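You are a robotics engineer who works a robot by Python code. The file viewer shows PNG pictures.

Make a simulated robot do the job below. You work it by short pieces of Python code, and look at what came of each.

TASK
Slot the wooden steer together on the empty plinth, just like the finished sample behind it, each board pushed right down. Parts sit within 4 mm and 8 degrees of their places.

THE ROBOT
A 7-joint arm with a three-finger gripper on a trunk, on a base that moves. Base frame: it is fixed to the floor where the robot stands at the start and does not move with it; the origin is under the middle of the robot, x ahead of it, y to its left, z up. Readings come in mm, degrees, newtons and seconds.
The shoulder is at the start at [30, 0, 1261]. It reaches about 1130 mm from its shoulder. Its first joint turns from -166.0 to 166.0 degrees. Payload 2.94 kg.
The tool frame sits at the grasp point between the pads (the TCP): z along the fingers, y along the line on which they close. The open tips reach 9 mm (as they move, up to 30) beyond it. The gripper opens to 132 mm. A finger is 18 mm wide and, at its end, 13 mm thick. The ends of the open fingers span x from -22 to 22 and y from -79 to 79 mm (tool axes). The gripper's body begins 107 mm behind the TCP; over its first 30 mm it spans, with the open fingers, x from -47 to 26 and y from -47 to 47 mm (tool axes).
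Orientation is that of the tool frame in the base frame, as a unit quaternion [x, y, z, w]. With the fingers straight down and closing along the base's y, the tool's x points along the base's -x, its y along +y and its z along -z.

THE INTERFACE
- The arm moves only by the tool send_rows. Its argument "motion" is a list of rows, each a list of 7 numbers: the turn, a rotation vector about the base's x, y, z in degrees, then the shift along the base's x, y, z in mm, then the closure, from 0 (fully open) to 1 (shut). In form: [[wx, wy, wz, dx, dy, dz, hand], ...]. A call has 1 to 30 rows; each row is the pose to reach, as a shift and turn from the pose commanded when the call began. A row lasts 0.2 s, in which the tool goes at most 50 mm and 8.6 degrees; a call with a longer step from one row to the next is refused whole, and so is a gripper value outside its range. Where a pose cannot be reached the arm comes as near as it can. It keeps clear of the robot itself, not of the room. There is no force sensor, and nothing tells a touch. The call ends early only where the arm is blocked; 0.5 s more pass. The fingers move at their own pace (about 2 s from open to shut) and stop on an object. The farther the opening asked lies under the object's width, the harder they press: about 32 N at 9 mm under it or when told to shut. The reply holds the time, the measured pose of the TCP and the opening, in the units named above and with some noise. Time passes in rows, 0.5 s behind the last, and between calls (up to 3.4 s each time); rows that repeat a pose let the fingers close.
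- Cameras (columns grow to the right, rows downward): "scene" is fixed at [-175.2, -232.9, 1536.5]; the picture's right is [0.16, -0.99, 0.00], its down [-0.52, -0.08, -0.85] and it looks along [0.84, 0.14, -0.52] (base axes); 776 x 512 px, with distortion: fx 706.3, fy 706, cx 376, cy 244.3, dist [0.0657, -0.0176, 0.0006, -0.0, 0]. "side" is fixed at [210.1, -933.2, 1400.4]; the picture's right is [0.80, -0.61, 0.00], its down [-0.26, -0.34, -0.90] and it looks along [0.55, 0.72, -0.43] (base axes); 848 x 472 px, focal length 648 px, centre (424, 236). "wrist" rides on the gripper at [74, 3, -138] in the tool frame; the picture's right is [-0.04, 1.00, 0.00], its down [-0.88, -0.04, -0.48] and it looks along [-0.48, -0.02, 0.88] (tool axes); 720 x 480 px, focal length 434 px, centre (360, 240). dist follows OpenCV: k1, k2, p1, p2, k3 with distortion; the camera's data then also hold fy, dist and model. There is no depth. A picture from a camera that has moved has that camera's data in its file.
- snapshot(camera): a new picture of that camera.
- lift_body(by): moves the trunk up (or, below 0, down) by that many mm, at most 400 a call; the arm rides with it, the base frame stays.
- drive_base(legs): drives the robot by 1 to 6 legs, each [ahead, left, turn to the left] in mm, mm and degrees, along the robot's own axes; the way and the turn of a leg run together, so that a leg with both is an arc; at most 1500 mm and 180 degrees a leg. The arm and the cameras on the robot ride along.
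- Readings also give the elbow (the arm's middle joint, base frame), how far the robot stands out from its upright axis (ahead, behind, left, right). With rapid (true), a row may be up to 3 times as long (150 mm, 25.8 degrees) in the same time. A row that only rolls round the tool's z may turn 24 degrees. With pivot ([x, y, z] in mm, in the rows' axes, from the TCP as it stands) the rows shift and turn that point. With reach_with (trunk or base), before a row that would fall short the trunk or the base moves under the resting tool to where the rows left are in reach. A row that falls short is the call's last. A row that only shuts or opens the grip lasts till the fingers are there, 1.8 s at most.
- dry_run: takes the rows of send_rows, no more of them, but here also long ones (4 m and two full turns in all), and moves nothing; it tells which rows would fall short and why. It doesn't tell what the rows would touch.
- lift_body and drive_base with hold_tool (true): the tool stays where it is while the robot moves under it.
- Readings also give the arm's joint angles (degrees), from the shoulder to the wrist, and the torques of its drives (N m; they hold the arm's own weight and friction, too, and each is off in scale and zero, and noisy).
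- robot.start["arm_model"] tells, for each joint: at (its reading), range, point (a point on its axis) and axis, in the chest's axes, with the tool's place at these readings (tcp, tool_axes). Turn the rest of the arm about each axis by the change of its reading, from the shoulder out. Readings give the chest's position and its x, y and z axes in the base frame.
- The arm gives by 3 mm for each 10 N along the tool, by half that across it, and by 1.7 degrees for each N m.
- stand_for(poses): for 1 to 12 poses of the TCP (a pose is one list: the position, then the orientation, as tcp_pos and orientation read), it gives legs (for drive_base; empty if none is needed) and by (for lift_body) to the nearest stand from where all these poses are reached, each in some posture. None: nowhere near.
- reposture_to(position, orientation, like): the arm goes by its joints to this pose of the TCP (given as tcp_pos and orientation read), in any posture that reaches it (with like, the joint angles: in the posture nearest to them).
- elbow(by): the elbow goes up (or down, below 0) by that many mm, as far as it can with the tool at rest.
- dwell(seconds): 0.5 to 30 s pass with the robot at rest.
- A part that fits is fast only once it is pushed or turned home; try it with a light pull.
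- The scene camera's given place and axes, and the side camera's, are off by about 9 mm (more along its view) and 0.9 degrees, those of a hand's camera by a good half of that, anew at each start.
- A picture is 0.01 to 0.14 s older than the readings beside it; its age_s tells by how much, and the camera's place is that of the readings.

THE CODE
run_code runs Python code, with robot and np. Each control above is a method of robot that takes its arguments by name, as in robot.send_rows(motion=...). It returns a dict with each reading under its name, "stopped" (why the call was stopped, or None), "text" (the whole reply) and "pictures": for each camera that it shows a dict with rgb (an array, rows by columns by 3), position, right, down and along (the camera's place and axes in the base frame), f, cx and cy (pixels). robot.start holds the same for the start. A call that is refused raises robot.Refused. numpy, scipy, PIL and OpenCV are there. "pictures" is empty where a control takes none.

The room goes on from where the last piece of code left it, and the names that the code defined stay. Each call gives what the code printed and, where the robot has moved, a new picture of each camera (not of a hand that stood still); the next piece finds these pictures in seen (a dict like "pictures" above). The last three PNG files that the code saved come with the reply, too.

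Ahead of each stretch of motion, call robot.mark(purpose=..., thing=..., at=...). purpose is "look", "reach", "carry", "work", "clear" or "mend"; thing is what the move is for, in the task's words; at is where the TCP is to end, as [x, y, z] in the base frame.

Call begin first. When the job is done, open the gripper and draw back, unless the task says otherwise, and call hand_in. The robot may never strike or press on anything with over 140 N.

Request:
begin()

```text
The code runs in /workdir/runs/start0.
clock: 0.0
tcp_pos: [408.4, -283.6, 1200.9]
orientation: [-0.001, 1.0, 0.0, -0.001]
finger_gap: 132.2
joint angles: [37.1, -0.2, 19.8, 106.7, 0.1, 53.7, -37.1]
joint torques: [-0.71, -18.06, -23.04, -12.0, 0.44, 0.02, -0.05]
elbow: [118.9, -68.3, 1682.6]
trunk travel left (down, up): [-325.0, 215.0]
robot x, y, heading: [2.7, -1.8, -0.0]
stands out: [475.0, 270.0, 273.0, 373.0]
chest position: [4.3, -0.5, 1259.8]
chest axes: [[1.0, 0.0, -0.0029], [0.0, 1.0, 0.0009], [0.0029, -0.0009, 1.0]]
at 0 s; pictures: scene, wrist, side
```

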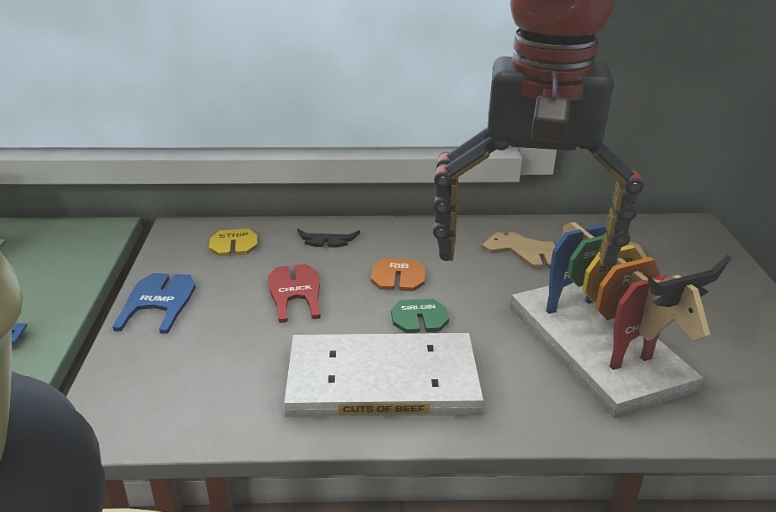

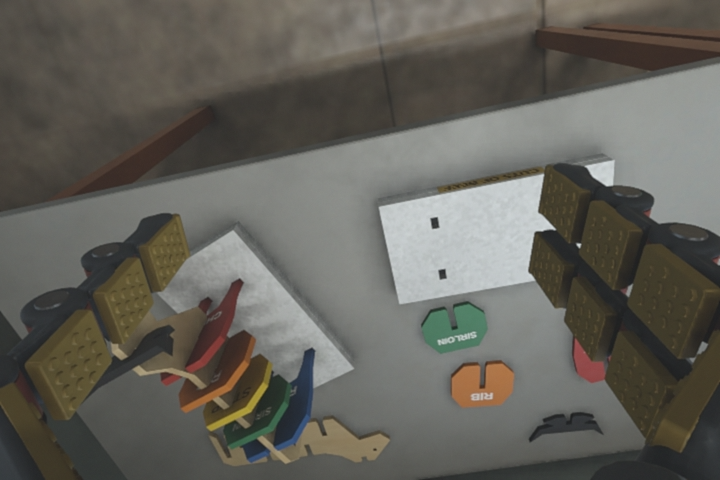

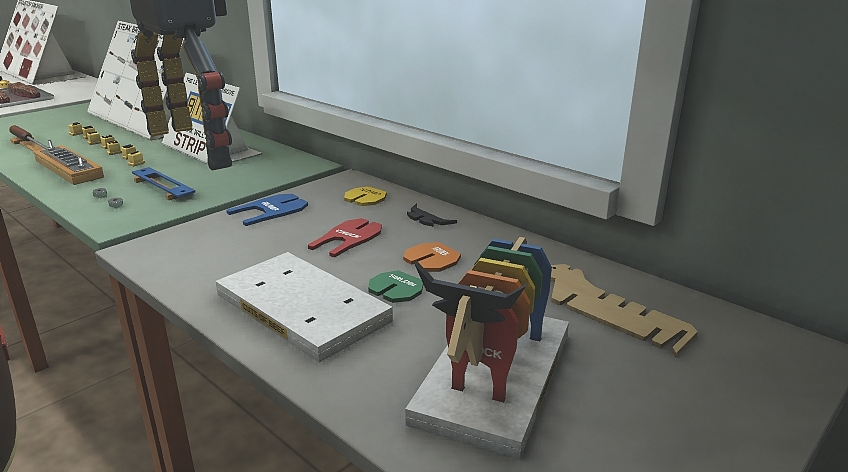

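```python
import cv2, json, os, pickle
from PIL import Image
print(robot.start.keys())
print({k:v for k,v in robot.start.items() if k not in('pictures',)})
P0=robot.start['pictures']
for k,v in P0.items():
    print(k,{a:(b if a!='rgb' else b.shape) for a,b in v.items()})
def crop(img,x0,y0,x1,y1,s,name):
    im=cv2.resize(np.ascontiguousarray(img[y0:y1,x0:x1]),None,fx=s,fy=s,interpolation=cv2.INTER_CUBIC)
    Image.fromarray(im).save(name)
crop(P0['scene']['rgb'],470,190,760,430,4,'a.png')
crop(P0['side']['rgb'],380,210,720,470,4,'b.png')
crop(P0['scene']['rgb'],100,210,500,430,3,'c.png')
```

```text
dict_keys(['stopped', 'text', 'clock', 'tcp_pos', 'orientation', 'finger_gap', 'joint angles', 'joint torques', 'elbow', 'trunk travel left (down, up)', 'robot x, y, heading', 'stands out', 'chest position', 'chest axes', 'pictures', 'arm_model'])
{'stopped': None, 'text': 'clock: 0.0\ntcp_pos: [408.4, -283.6, 1200.9]\norientation: [-0.001, 1.0, 0.0, -0.001]\nfinger_gap: 132.2\njoint angles: [37.1, -0.2, 19.8, 106.7, 0.1, 53.7, -37.1]\njoint torques: [-0.71, -18.06, -23.04, -12.0, 0.44, 0.02, -0.05]\nelbow: [118.9, -68.3, 1682.6]\ntrunk travel left (down, up): [-325.0, 215.0]\nrobot x, y, heading: [2.7, -1.8, -0.0]\nstands out: [475.0, 270.0, 273.0, 373.0]\nchest position: [4.3, -0.5, 1259.8]\nchest axes: [[1.0, 0.0, -0.0029], [0.0, 1.0, 0.0009], [0.0029, -0.0009, 1.0]]', 'clock': 0.0, 'tcp_pos': [408.4, -283.6, 1200.9], 'orientation': [-0.001, 1.0, 0.0, -0.001], 'finger_gap': 132.2, 'joint angles': [37.1, -0.2, 19.8, 106.7, 0.1, 53.7, -37.1], 'joint torques': [-0.71, -18.06, -23.04, -12.0, 0.44, 0.02, -0.05], 'elbow': [118.9, -68.3, 1682.6], 'trunk travel left (down, up)': [-325.0, 215.0], 'robot x, y, heading': [2.7, -1.8, -0.0], 'stands out': [475.0, 270.0, 273.0, 373.0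], 'chest position': [4.3, -0.5, 1259.8], 'chest axes': [[1.0, 0.0, -0.0029], [0.0, 1.0, 0.0009], [0.0029, -0.0009, 1.0]], 'arm_model': {'at': [37.06, -0.22, 19.76, 106.72, 0.08, 53.65, -37.11], 'range': [[-164.0, 164.0], [-84.0, 118.0], [-26.0, 95.0], [2.0, 147.0], [-164.0, 164.0], [-115.0, 115.0], [-172.0, 172.0]], 'point': [[26.8, 0.9, -176.8], [26.3, 1.1, 1.2], [25.0, 1.8, 224.7], [115.3, -66.7, 421.9], [220.1, -145.8, 377.7], [401.2, -282.3, 212.3], [401.5, -282.4, 142.3]], 'axis': [[0.0029, -0.0009, -1.0], [0.6027, 0.798, 0.0011], [0.6027, 0.798, 0.0011], [0.6027, 0.798, 0.0011], [0.6452, -0.4865, -0.5891], [0.6033, 0.7975, 0.0022], [0.0048, -0.001, -1.0]], 'slides': [False, False, False, False, False, False, False], 'tcp': [402.5, -282.6, -55.7], 'tool_axes': [[-1.0, -0.0001, -0.0048], [0.0, 1.0, -0.001], [0.0048, -0.001, -1.0]]}}
scene {'position': array([-175.2, -232.9, 1536.5]), 'right': array([ 0.1614, -0.9869,  0.    ]), 'down': array([-0.5164, -0.0844, -0.8522]), 'along': array([ 0.841 ,  0.1375, -0.5232]), 'f': 706.3, 'cx': 376.0, 'cy': 244.3, 'fy': 706.0, 'dist': array([ 0.0657, -0.0176,  0.0006, -0.    ,  0.    ]), 'model': 'radial', 'age_s': 0.075, 'rgb': (512, 776, 3)}
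wrist {'position': array([ 337. , -281.7, 1339.4]), 'right': array([4.270e-02, 9.991e-01, 9.000e-04]), 'down': array([ 0.8793, -0.0381,  0.4749]), 'along': array([ 0.4744, -0.0194, -0.88  ]), 'f': 434.5, 'cx': 360.0, 'cy': 240.0, 'age_s': 0.043, 'rgb': (480, 720, 3)}
side {'position': array([ 210.1, -933.2, 1400.4]), 'right': array([ 0.7952, -0.6063,  0.    ]), 'down': array([-0.2625, -0.3443, -0.9014]), 'along': array([ 0.5465,  0.7168, -0.4329]), 'f': 648.4, 'cx': 424.0, 'cy': 236.0, 'age_s': 0.101, 'rgb': (472, 848, 3)}
at 0 s; pictures: a.png, b.png, c.png
```

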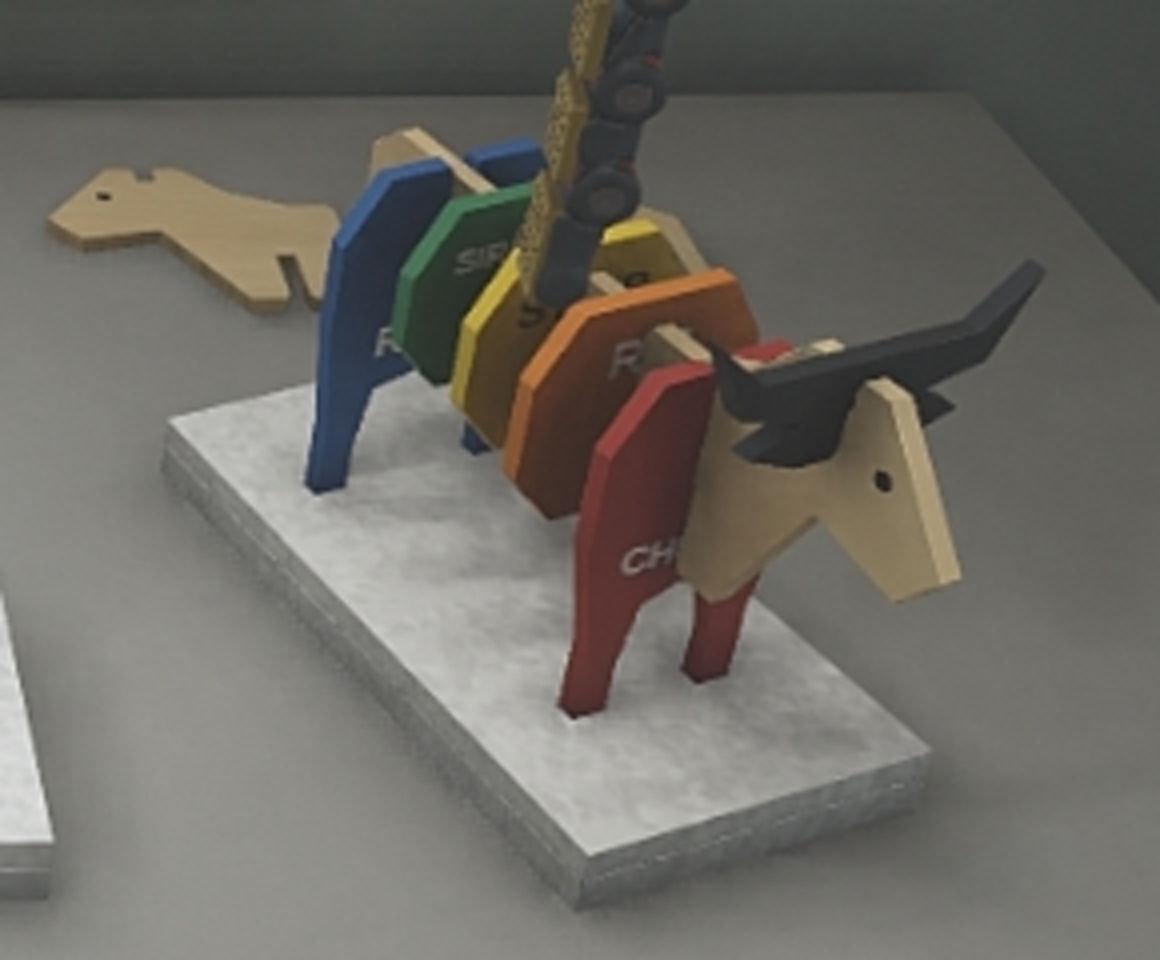

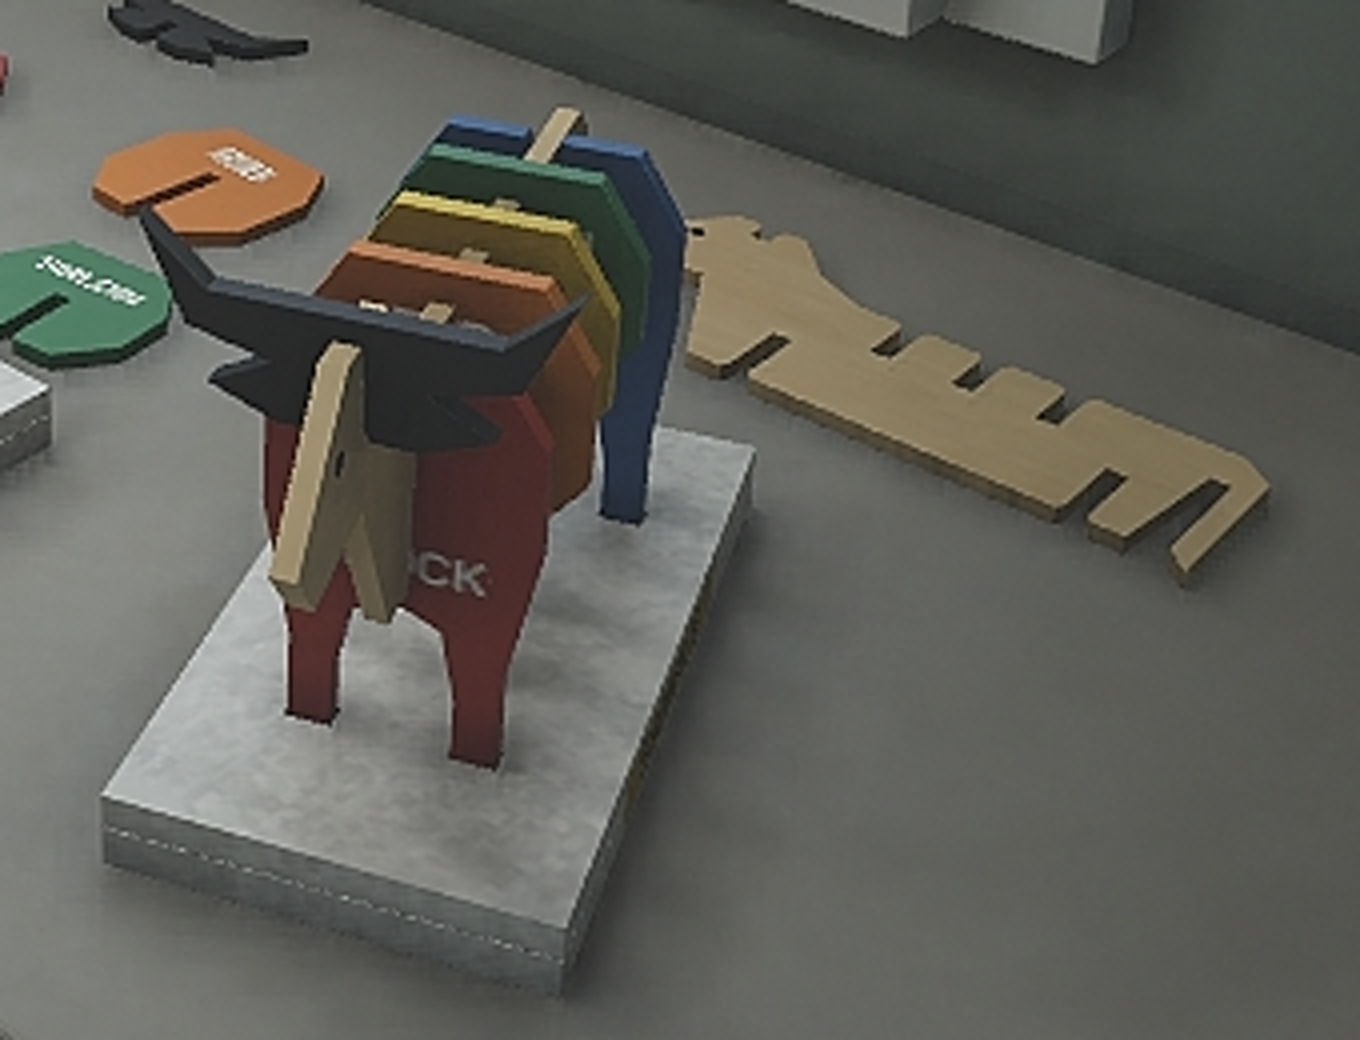

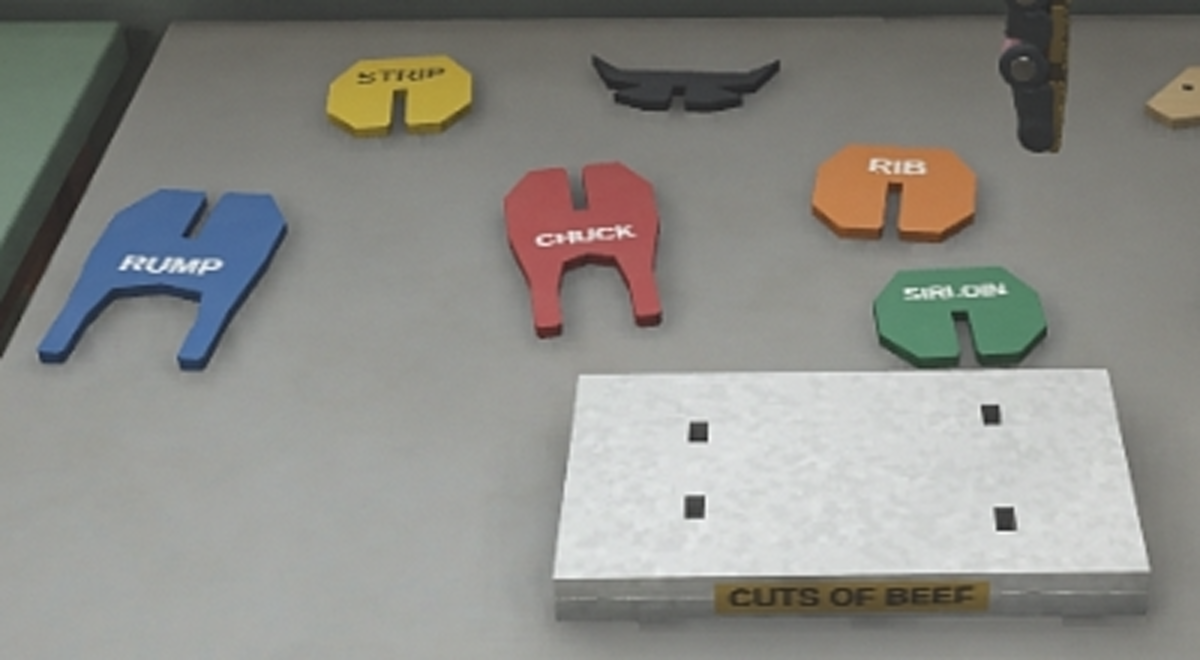

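```python
import time
def avg(cam,n=6):
    ims=[];
    for i in range(n):
        r=robot.snapshot(camera=cam); p=r['pictures'][cam]; ims.append(p['rgb'].astype(np.float32))
    q=dict(p); q['rgb']=np.clip(np.mean(ims,0)+0.5,0,255).astype(np.uint8); q['std']=float(np.std(ims,0).mean()); q['tcp']=r.get('tcp_pos'); q['ori']=r.get('orientation'); q['gap']=r.get('finger_gap')
    return q,r
A0={}
for c in ['scene','side','wrist']:
    A0[c],r=avg(c); print(c,A0[c]['std'],A0[c]['position'],r['text'][:200])
crop(A0['wrist']['rgb'],90,200,420,480,4,'a.png')
crop(A0['wrist']['rgb'],360,140,660,460,4,'b.png')
crop(A0['side']['rgb'],200,170,480,370,5,'c.png')
```

```text
scene 0.6791271567344666 [-175.2 -232.9 1536.5] taken
side 0.6635684370994568 [ 210.1 -933.2 1400.4] taken
wrist 5.783933639526367 [ 337.  -281.7 1339.4] taken
at 0 s; pictures: a.png, b.png, c.png
```

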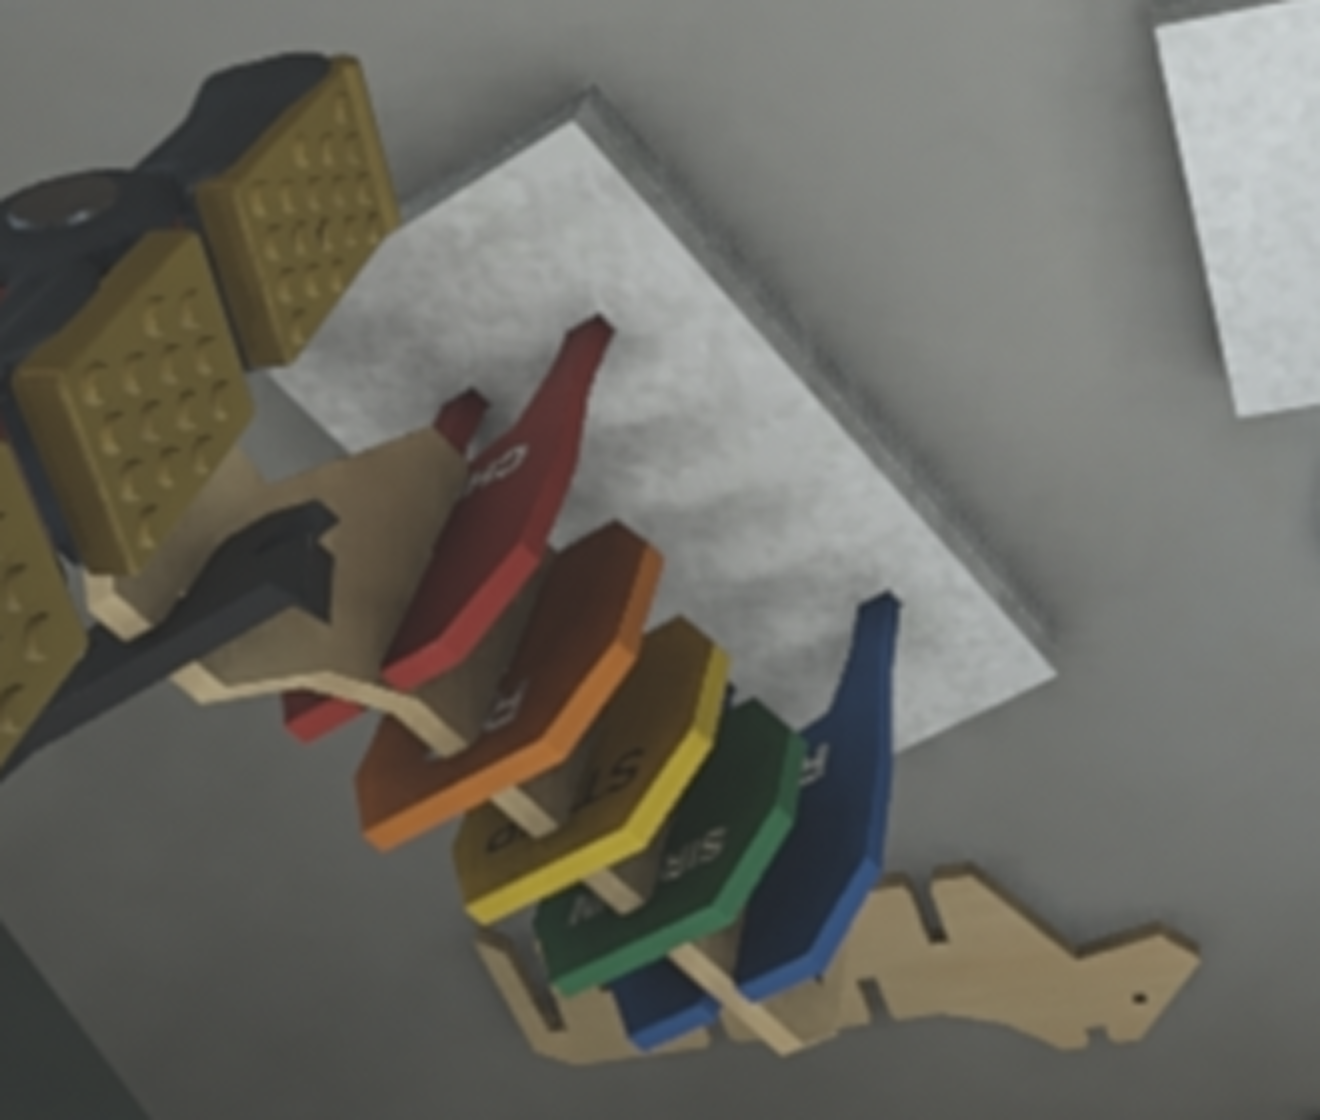

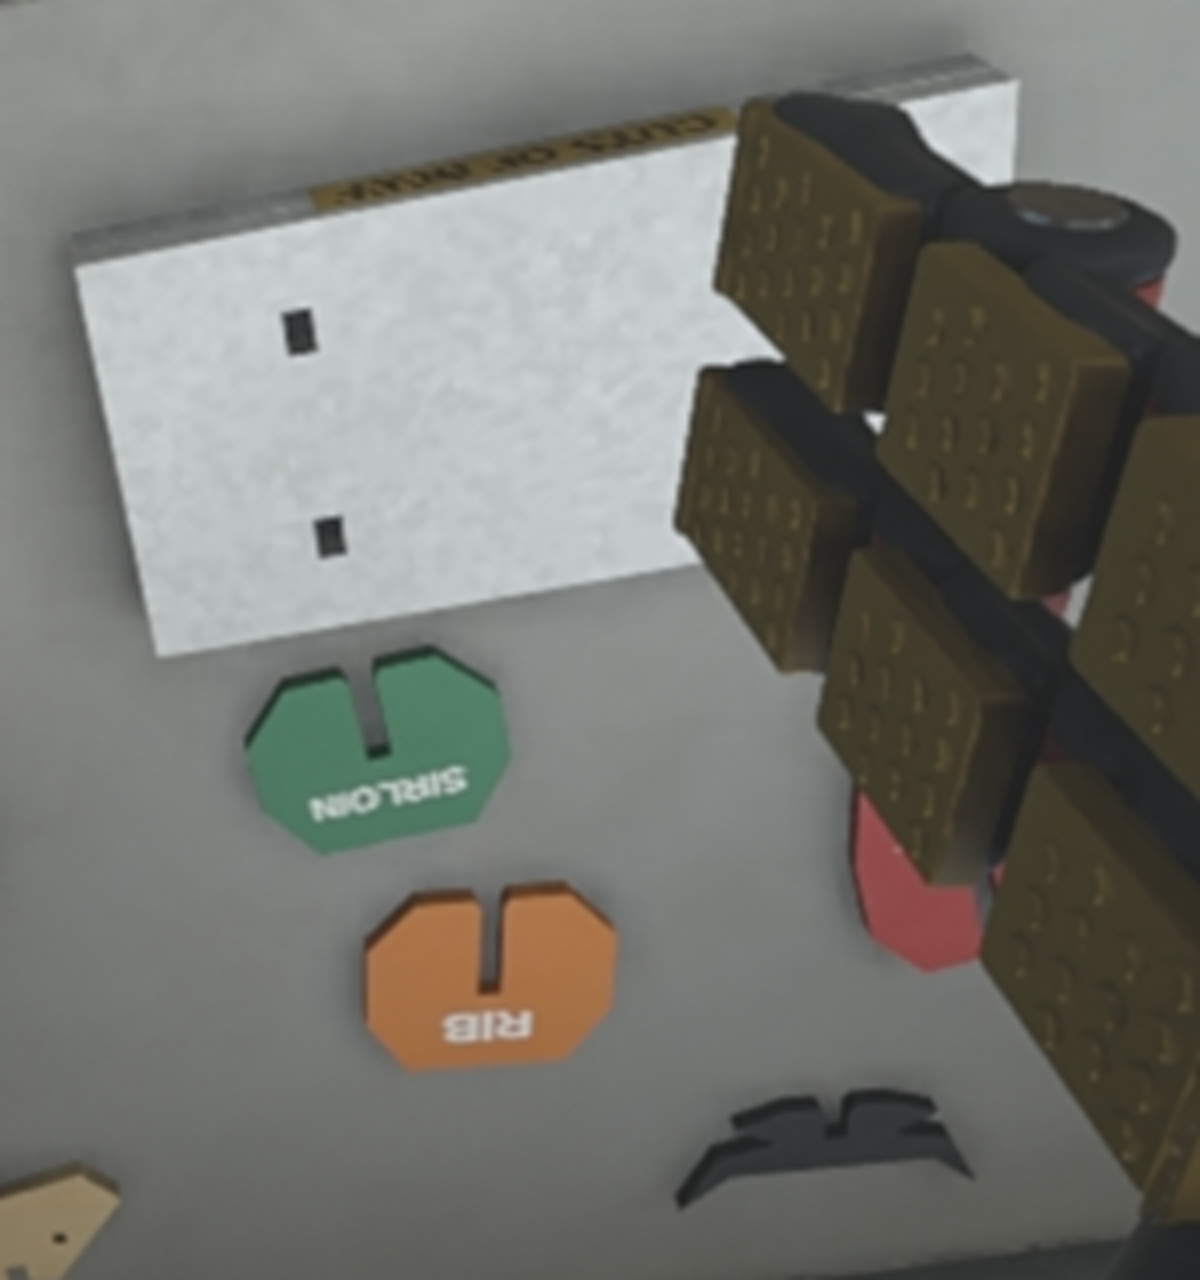

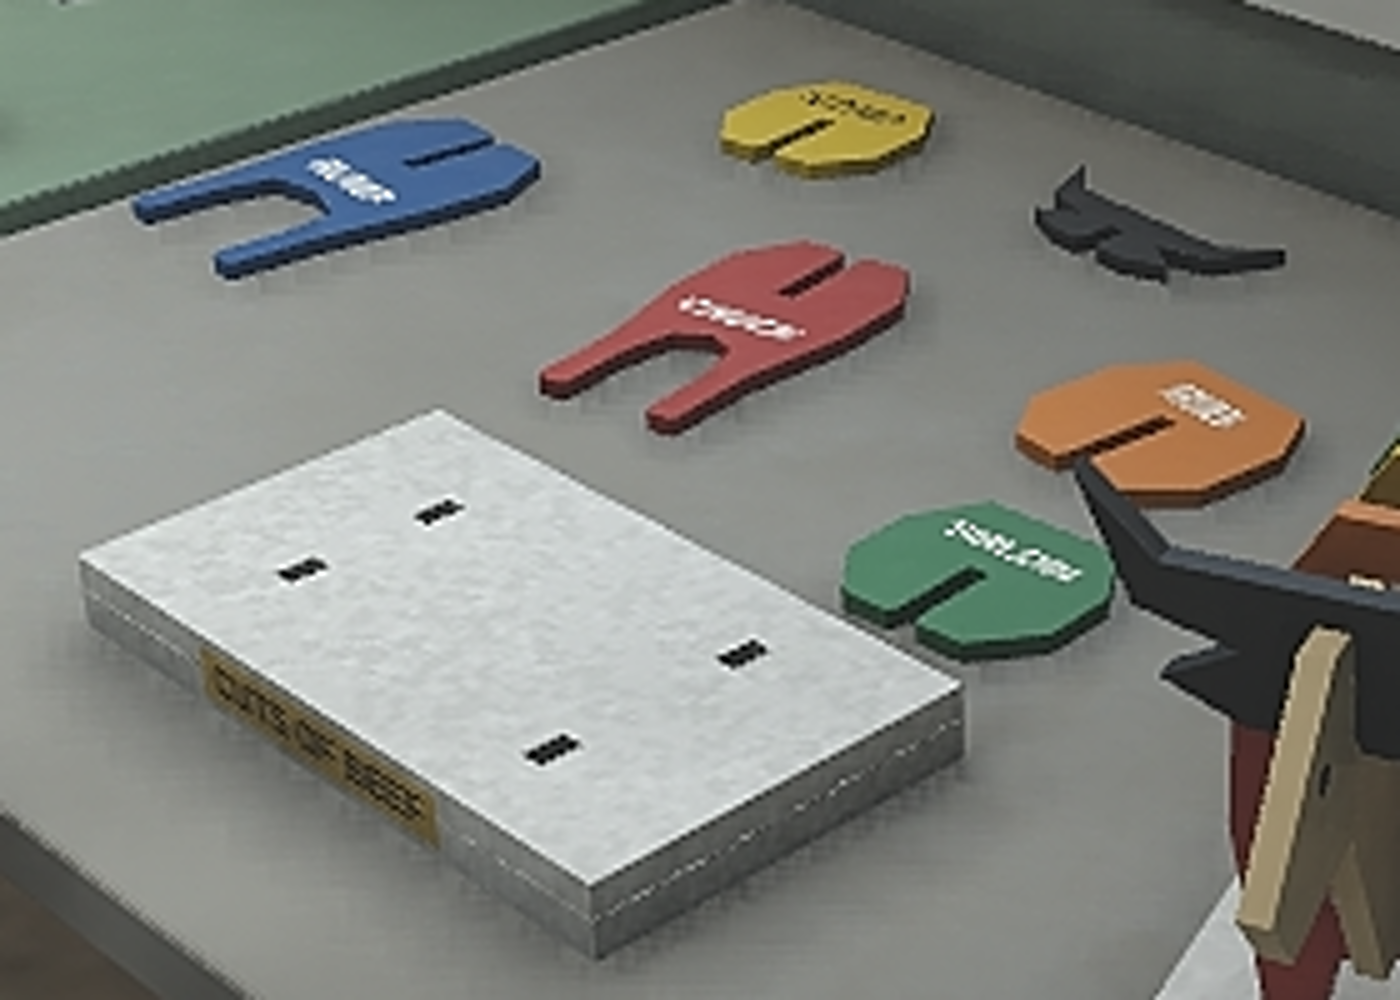

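```python
from scipy.spatial.transform import Rotation as Rot
from scipy.optimize import least_squares
np.set_printoptions(precision=2,suppress=True,linewidth=160)
class Cam:
    def __init__(s,p,d=None):
        s.rgb=p['rgb']; s.f=p['f']; s.fy=p.get('fy',p['f']); s.cx=p['cx']; s.cy=p['cy']; s.dist=p.get('dist',None)
        R=np.array([p['right'],p['down'],p['along']]).T
        u,_,vt=np.linalg.svd(R); R=u@vt
        s.R=R; s.p=np.array(p['position'],float)
        if d is not None:
            s.p=s.p+s.R@d[:3]; s.R=s.R@Rot.from_rotvec(np.radians(d[3:6])).as_matrix()
            if len(d)>6: s.f=s.f*(1+d[6]/100); s.fy=s.fy*(1+d[6]/100)
    def proj(s,X):
        X=np.asarray(X,float); c=(X-s.p)@s.R; x=c[...,0]/c[...,2]; y=c[...,1]/c[...,2]
        if s.dist is not None:
            k1,k2,p1,p2,k3=s.dist; r2=x*x+y*y; k=1+k1*r2+k2*r2*r2+k3*r2**3
            x,y=x*k+2*p1*x*y+p2*(r2+2*x*x), y*k+p1*(r2+2*y*y)+2*p2*x*y
        return np.stack([s.f*x+s.cx,s.fy*y+s.cy],-1)
    def ray(s,uv):
        uv=np.asarray(uv,float); x0=(uv[...,0]-s.cx)/s.f; y0=(uv[...,1]-s.cy)/s.fy; x,y=x0,y0
        if s.dist is not None:
            k1,k2,p1,p2,k3=s.dist
            for i in range(10):
                r2=x*x+y*y; k=1+k1*r2+k2*r2*r2+k3*r2**3
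                x,y=(x0-2*p1*x*y-p2*(r2+2*x*x))/k,(y0-p1*(r2+2*y*y)-2*p2*x*y)/k
        d=np.stack([x,y,np.ones_like(x)],-1)@s.R.T
        return d/np.linalg.norm(d,axis=-1,keepdims=True)
    def onz(s,uv,z):
        d=s.ray(uv); t=(z-s.p[2])/d[...,2]; return s.p+d*t[...,None]
    def onplane(s,uv,p0,n):
        d=s.ray(uv); t=((np.asarray(p0)-s.p)@n)/(d@n); return s.p+d*t[...,None]
def tri(obs):
    A=np.zeros((3,3)); b=np.zeros(3)
    for c,uv in obs:
        d=c.ray(uv); M=np.eye(3)-np.outer(d,d); A+=M; b+=M@c.p
    return np.linalg.solve(A,b)
def U(x0,y0,s): return lambda u,v: np.array([x0+u/s,y0+v/s])
sc=U(100,210,3); sc2=U(470,190,4); sd=U(200,170,5); sd2=U(380,210,4); wr=U(360,140,4); wr2=U(90,200,4)
OBS={
'pFL':{'scene':sc(580,375),'side':sd(438,408)},
'pFR':{'scene':sc(1107,369),'side':sd(964,684),'wrist':wr(158,657)},
'pNR':{'scene':sc(1150,571),'side':sd(592,884),'wrist':wr(76,267)},
'pNL':{'scene':sc(554,578),'side':sd(79,557),'wrist':wr(1018,80)},
'hFL':{'scene':sc(698.5,432),'side':sd(439,512)},
'hNL':{'scene':sc(695,507),'side':sd(302,570)},
'hFR':{'scene':sc(991,414),'side':sd(742,653),'wrist':wr(330,537)},
'hNR':{'scene':sc(1005,519),'side':sd(552,749),'wrist':wr(299,332)},
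'sRR':{'scene':sc2(168,421),'wrist':wr2(1056,674)},
'sFR':{'scene':sc2(588,856),'side':sd2(103,794),'wrist':wr2(574,121)},
'sFL':{'scene':sc2(931,750),'side':sd2(568,928)},
'eye':{'scene':sc2(104,196),'side':sd2(697,231),'wrist':wr2(1139,998)},
'hornL':{'scene':sc(594,56),'side':sd(1083,165),'wrist':wr(973,1178)},
'hornR':{'scene':sc(779,60),'side':sd(1285,253),'wrist':wr(679,1207)},
'ribslot':{'scene':sc(895,183),'side':sd(1168,419),'wrist':wr(489,993)},
'sirslot':{'scene':sc(961,312),'side':sd(978,569),'wrist':wr(378,757)},
'pNRb':{'scene':sc(1147,613),'side':sd(596,960),'wrist':wr(72,238)},
'pNLb':{'scene':sc(555,620),'side':sd(87,625),'wrist':wr(970,55)},
'sFRb':{'scene':sc2(580,908),'side':sd2(104,862),'wrist':wr2(592,86)},
}
C={k:Cam(A0[k]) for k in A0}
names=list(OBS)
X0=np.array([tri([(C[c],uv) for c,uv in OBS[n].items()]) for n in names])
cams=['scene','side','wrist']
def res(x):
    d=x[:18].reshape(3,6); X=x[18:].reshape(-1,3); r=[]
    cs={c:Cam(A0[c],d[i]) for i,c in enumerate(cams)}
    for n,Xi in zip(names,X):
        for c,uv in OBS[n].items(): r+=list((cs[c].proj(Xi)-uv)/0.4)
    for i,s in enumerate([1,1,0.55]):
        r+=list(d[i,:3]/(np.array([4,4,7])*s))+list(d[i,3:]/(0.52*s))
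    top=[X[i,2] for i,n in enumerate(names) if n[:2] in('pF','pN','hF','hN','sR','sF') and not n.endswith('b')]
    r+=list((np.array(top)-np.mean(top))/0.3)
    return np.array(r)
s=least_squares(res,np.r_[np.zeros(18),X0.ravel()])
D0=s.x[:18].reshape(3,6); print(D0,s.cost)
PT=dict(zip(names,s.x[18:].reshape(-1,3)))
for n in names: print(n,PT[n],X0[names.index(n)])
C={c:Cam(A0[c],D0[i]) for i,c in enumerate(cams)}
for a,b in [('pFL','pFR'),('pNL','pNR'),('pFL','pNL'),('pFR','pNR'),('hFL','hNL'),('hFR','hNR'),('sRR','sFR'),('sFR','sFL')]: print(a,b,np.linalg.norm(PT[a]-PT[b]))
```

```text
[[-2.37 -7.5   3.82  0.32  0.65  0.06]
 [ 3.31  1.8   2.21 -0.02 -0.11 -0.44]
 [-0.41 -2.42  0.    0.01  0.11 -0.03]] 18.008708309289688
pFL [634.21  14.73 879.39] [633.03  25.46 871.56]
pFR [ 679.7  -243.55  879.36] [ 680.57 -238.67  872.9 ]
pNR [ 540.08 -267.58  879.33] [ 539.38 -263.25  873.72]
pNL [495.01  -9.44 879.25] [495.79  -1.12 870.83]
hFL [601.06 -52.33 879.27] [599.6  -42.3  871.11]
hNL [548.96 -61.43 879.32] [546.19 -52.28 872.34]
hFR [ 635.31 -189.52  879.47] [ 635.65 -184.3   873.49]
hNR [ 563.28 -202.17  879.37] [ 563.07 -197.12  873.35]
sRR [ 789.79 -308.24  879.31] [ 864.88 -309.46  807.88]
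sFR [ 562.82 -440.15  879.37] [ 561.46 -436.7   874.66]
sFL [ 634.96 -561.8   879.28] [ 635.48 -555.14  868.06]
eye [ 991.54 -282.96  863.14] [ 996.7  -277.54  854.27]
hornL [973.    93.7  861.45] [983.41 106.41 849.5 ]
hornR [987.84 -24.   860.  ] [996.58 -14.22 849.05]
ribslot [ 857.04 -115.34  861.63] [ 861.86 -108.    852.57]
sirslot [ 738.77 -165.25  862.37] [ 741.14 -159.15  854.61]
pNRb [ 540.42 -267.9   854.52] [ 539.48 -263.5   848.8 ]
pNLb [495.79  -8.66 852.84] [495.83  -0.52 844.99]
sFRb [ 562.8  -441.24  855.17] [ 561.46 -437.77  850.25]
pFL pFR 262.2594971687521
pNL pNR 262.04495764491554
pFL pNL 141.28159311145163
pFR pNR 141.67296638835583
hFL hNL 52.893724435775816
hFR hNR 73.13355809845054
sRR sFR 262.51827658731344
sFR sFL 141.43279372364952
at 0 s; pictures: none, as the robot has not moved
```

```python
def rect(cam,o,ex,ey,u0,u1,v0,v1,s,grid=10,name=None,img=None):
    # picture: u to right, v up
    us=np.arange(u0,u1,1/s)+0.5/s; vs=np.arange(v1,v0,-1/s)-0.5/s
    UU,VV=np.meshgrid(us,vs)
    X=np.asarray(o,float)+UU[...,None]*np.asarray(ex,float)+VV[...,None]*np.asarray(ey,float)
    uv=cam.proj(X).astype(np.float32)-0.5
    im=cv2.remap(cam.rgb if img is None else img,uv[...,0],uv[...,1],cv2.INTER_CUBIC)
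    if grid:
        ov=im.copy()
        for u in np.arange(np.ceil(u0/grid)*grid,u1,grid):
            x=int((u-u0)*s); cv2.line(ov,(x,0),(x,im.shape[0]),(255,255,255),1)
        for v in np.arange(np.ceil(v0/grid)*grid,v1,grid):
            y=int((v1-v)*s); cv2.line(ov,(0,y),(im.shape[1],y),(255,255,255),1)
        im=cv2.addWeighted(im,0.8,ov,0.2,0)
        st=grid*max(1,int(np.ceil(45/(grid*s))))
        for u in np.arange(np.ceil(u0/st)*st,u1,st): cv2.putText(im,'%g'%u,(int((u-u0)*s),12),0,0.4,(255,255,0),1)
        for v in np.arange(np.ceil(v0/st)*st,v1,st): cv2.putText(im,'%g'%v,(0,int((v1-v)*s)),0,0.4,(255,255,0),1)
    if name: Image.fromarray(im).save(name)
    return im
rect(C['scene'],[0,0,861],[0,-1,0],[1,0,0],-380,700,380,1150,1.4,50,'a.png')
rect(C['side'],[0,0,861],[0,-1,0],[1,0,0],-380,700,380,1150,1.4,50,'b.png');
rect(C['side'],[0,0,861],[0,-1,0],[1,0,0],240,600,880,1100,4,10,'c.png');
```

```text
at 0 s; pictures: a.png, b.png, c.png
```

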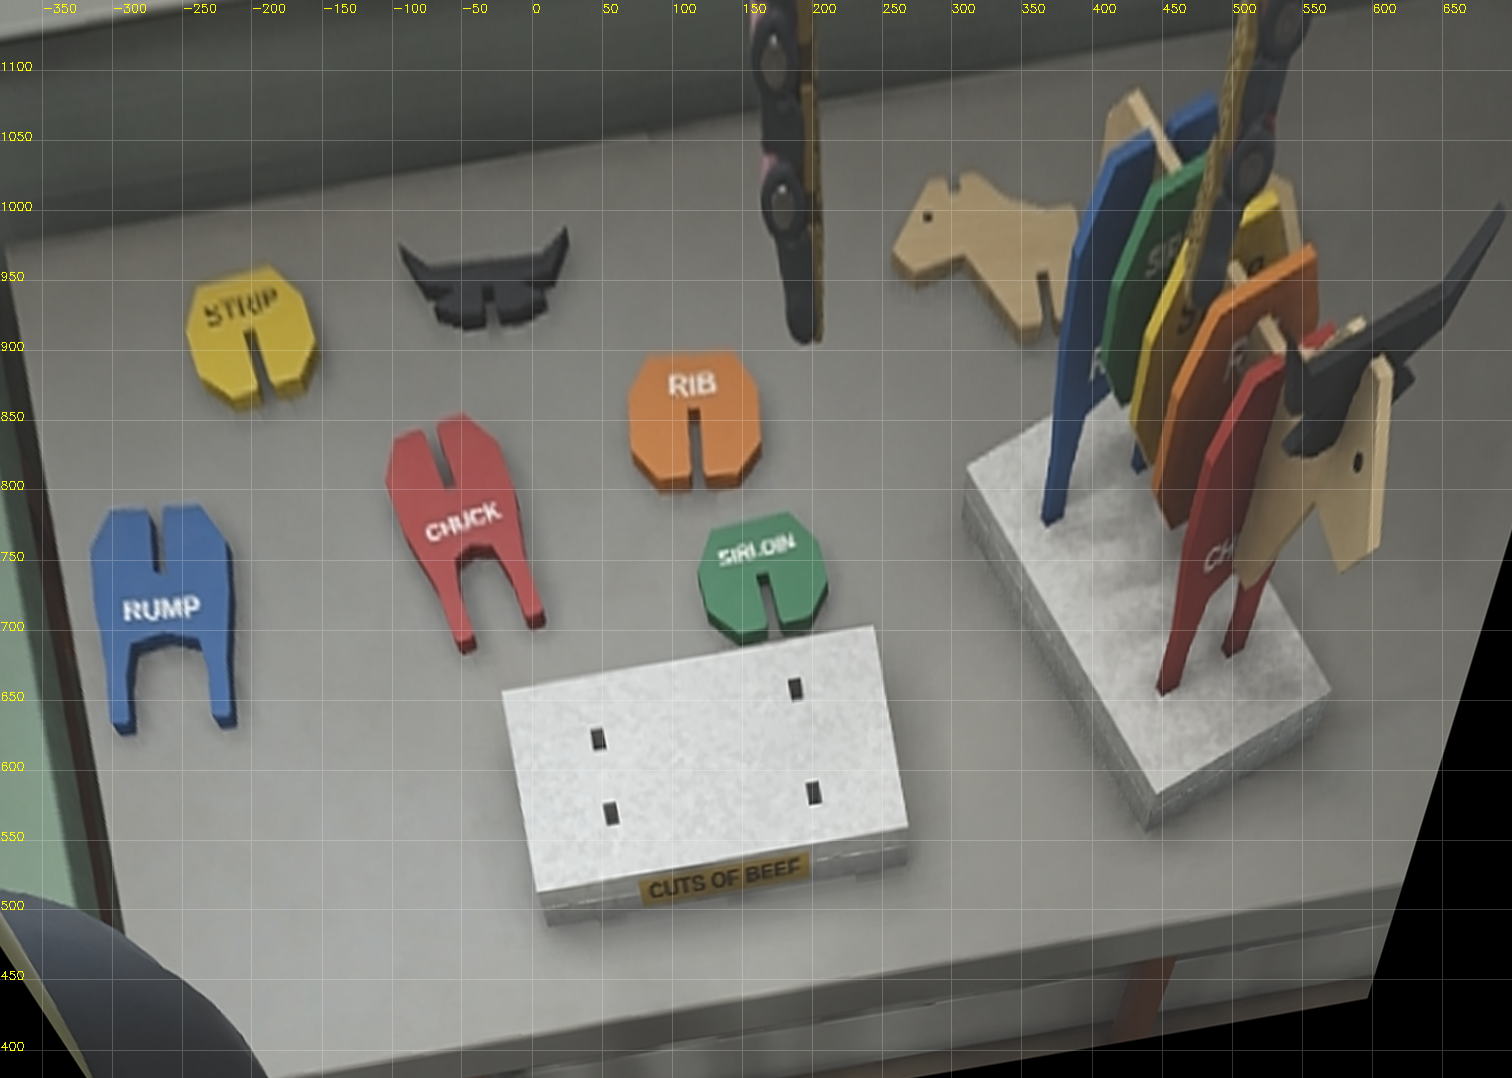

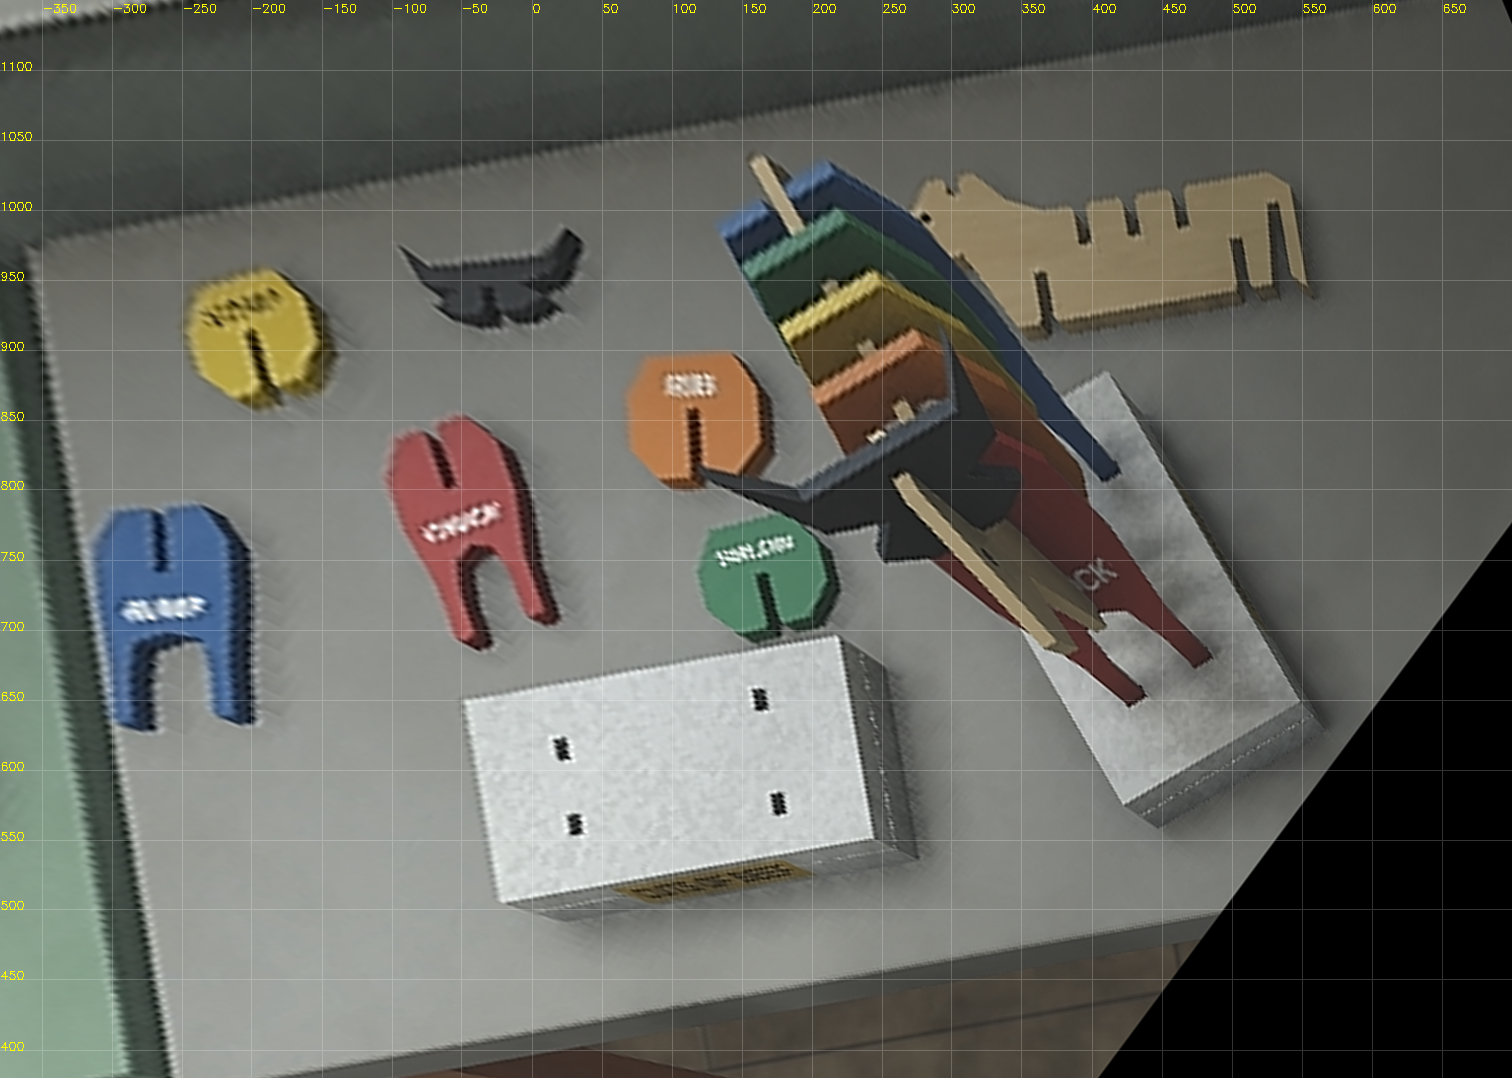

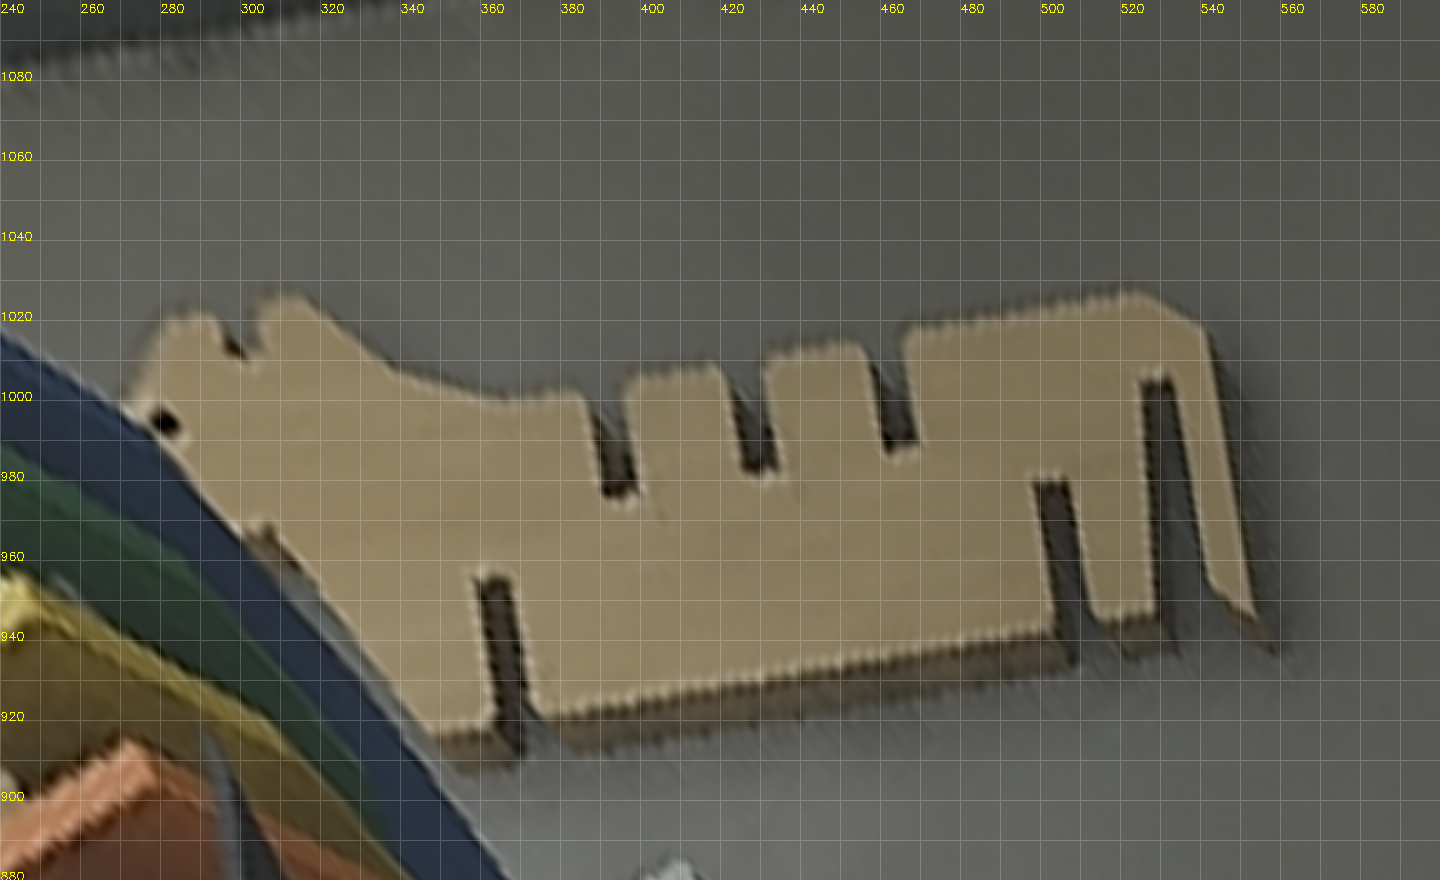

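```python
crop(A0['scene']['rgb'],410,0,670,290,4,'a.png')
crop(A0['side']['rgb'],100,0,300,190,6,'b.png')
crop(A0['side']['rgb'],0,0,848,472,2,'c.png')
```

```text
at 0 s; pictures: a.png, b.png, c.png
```

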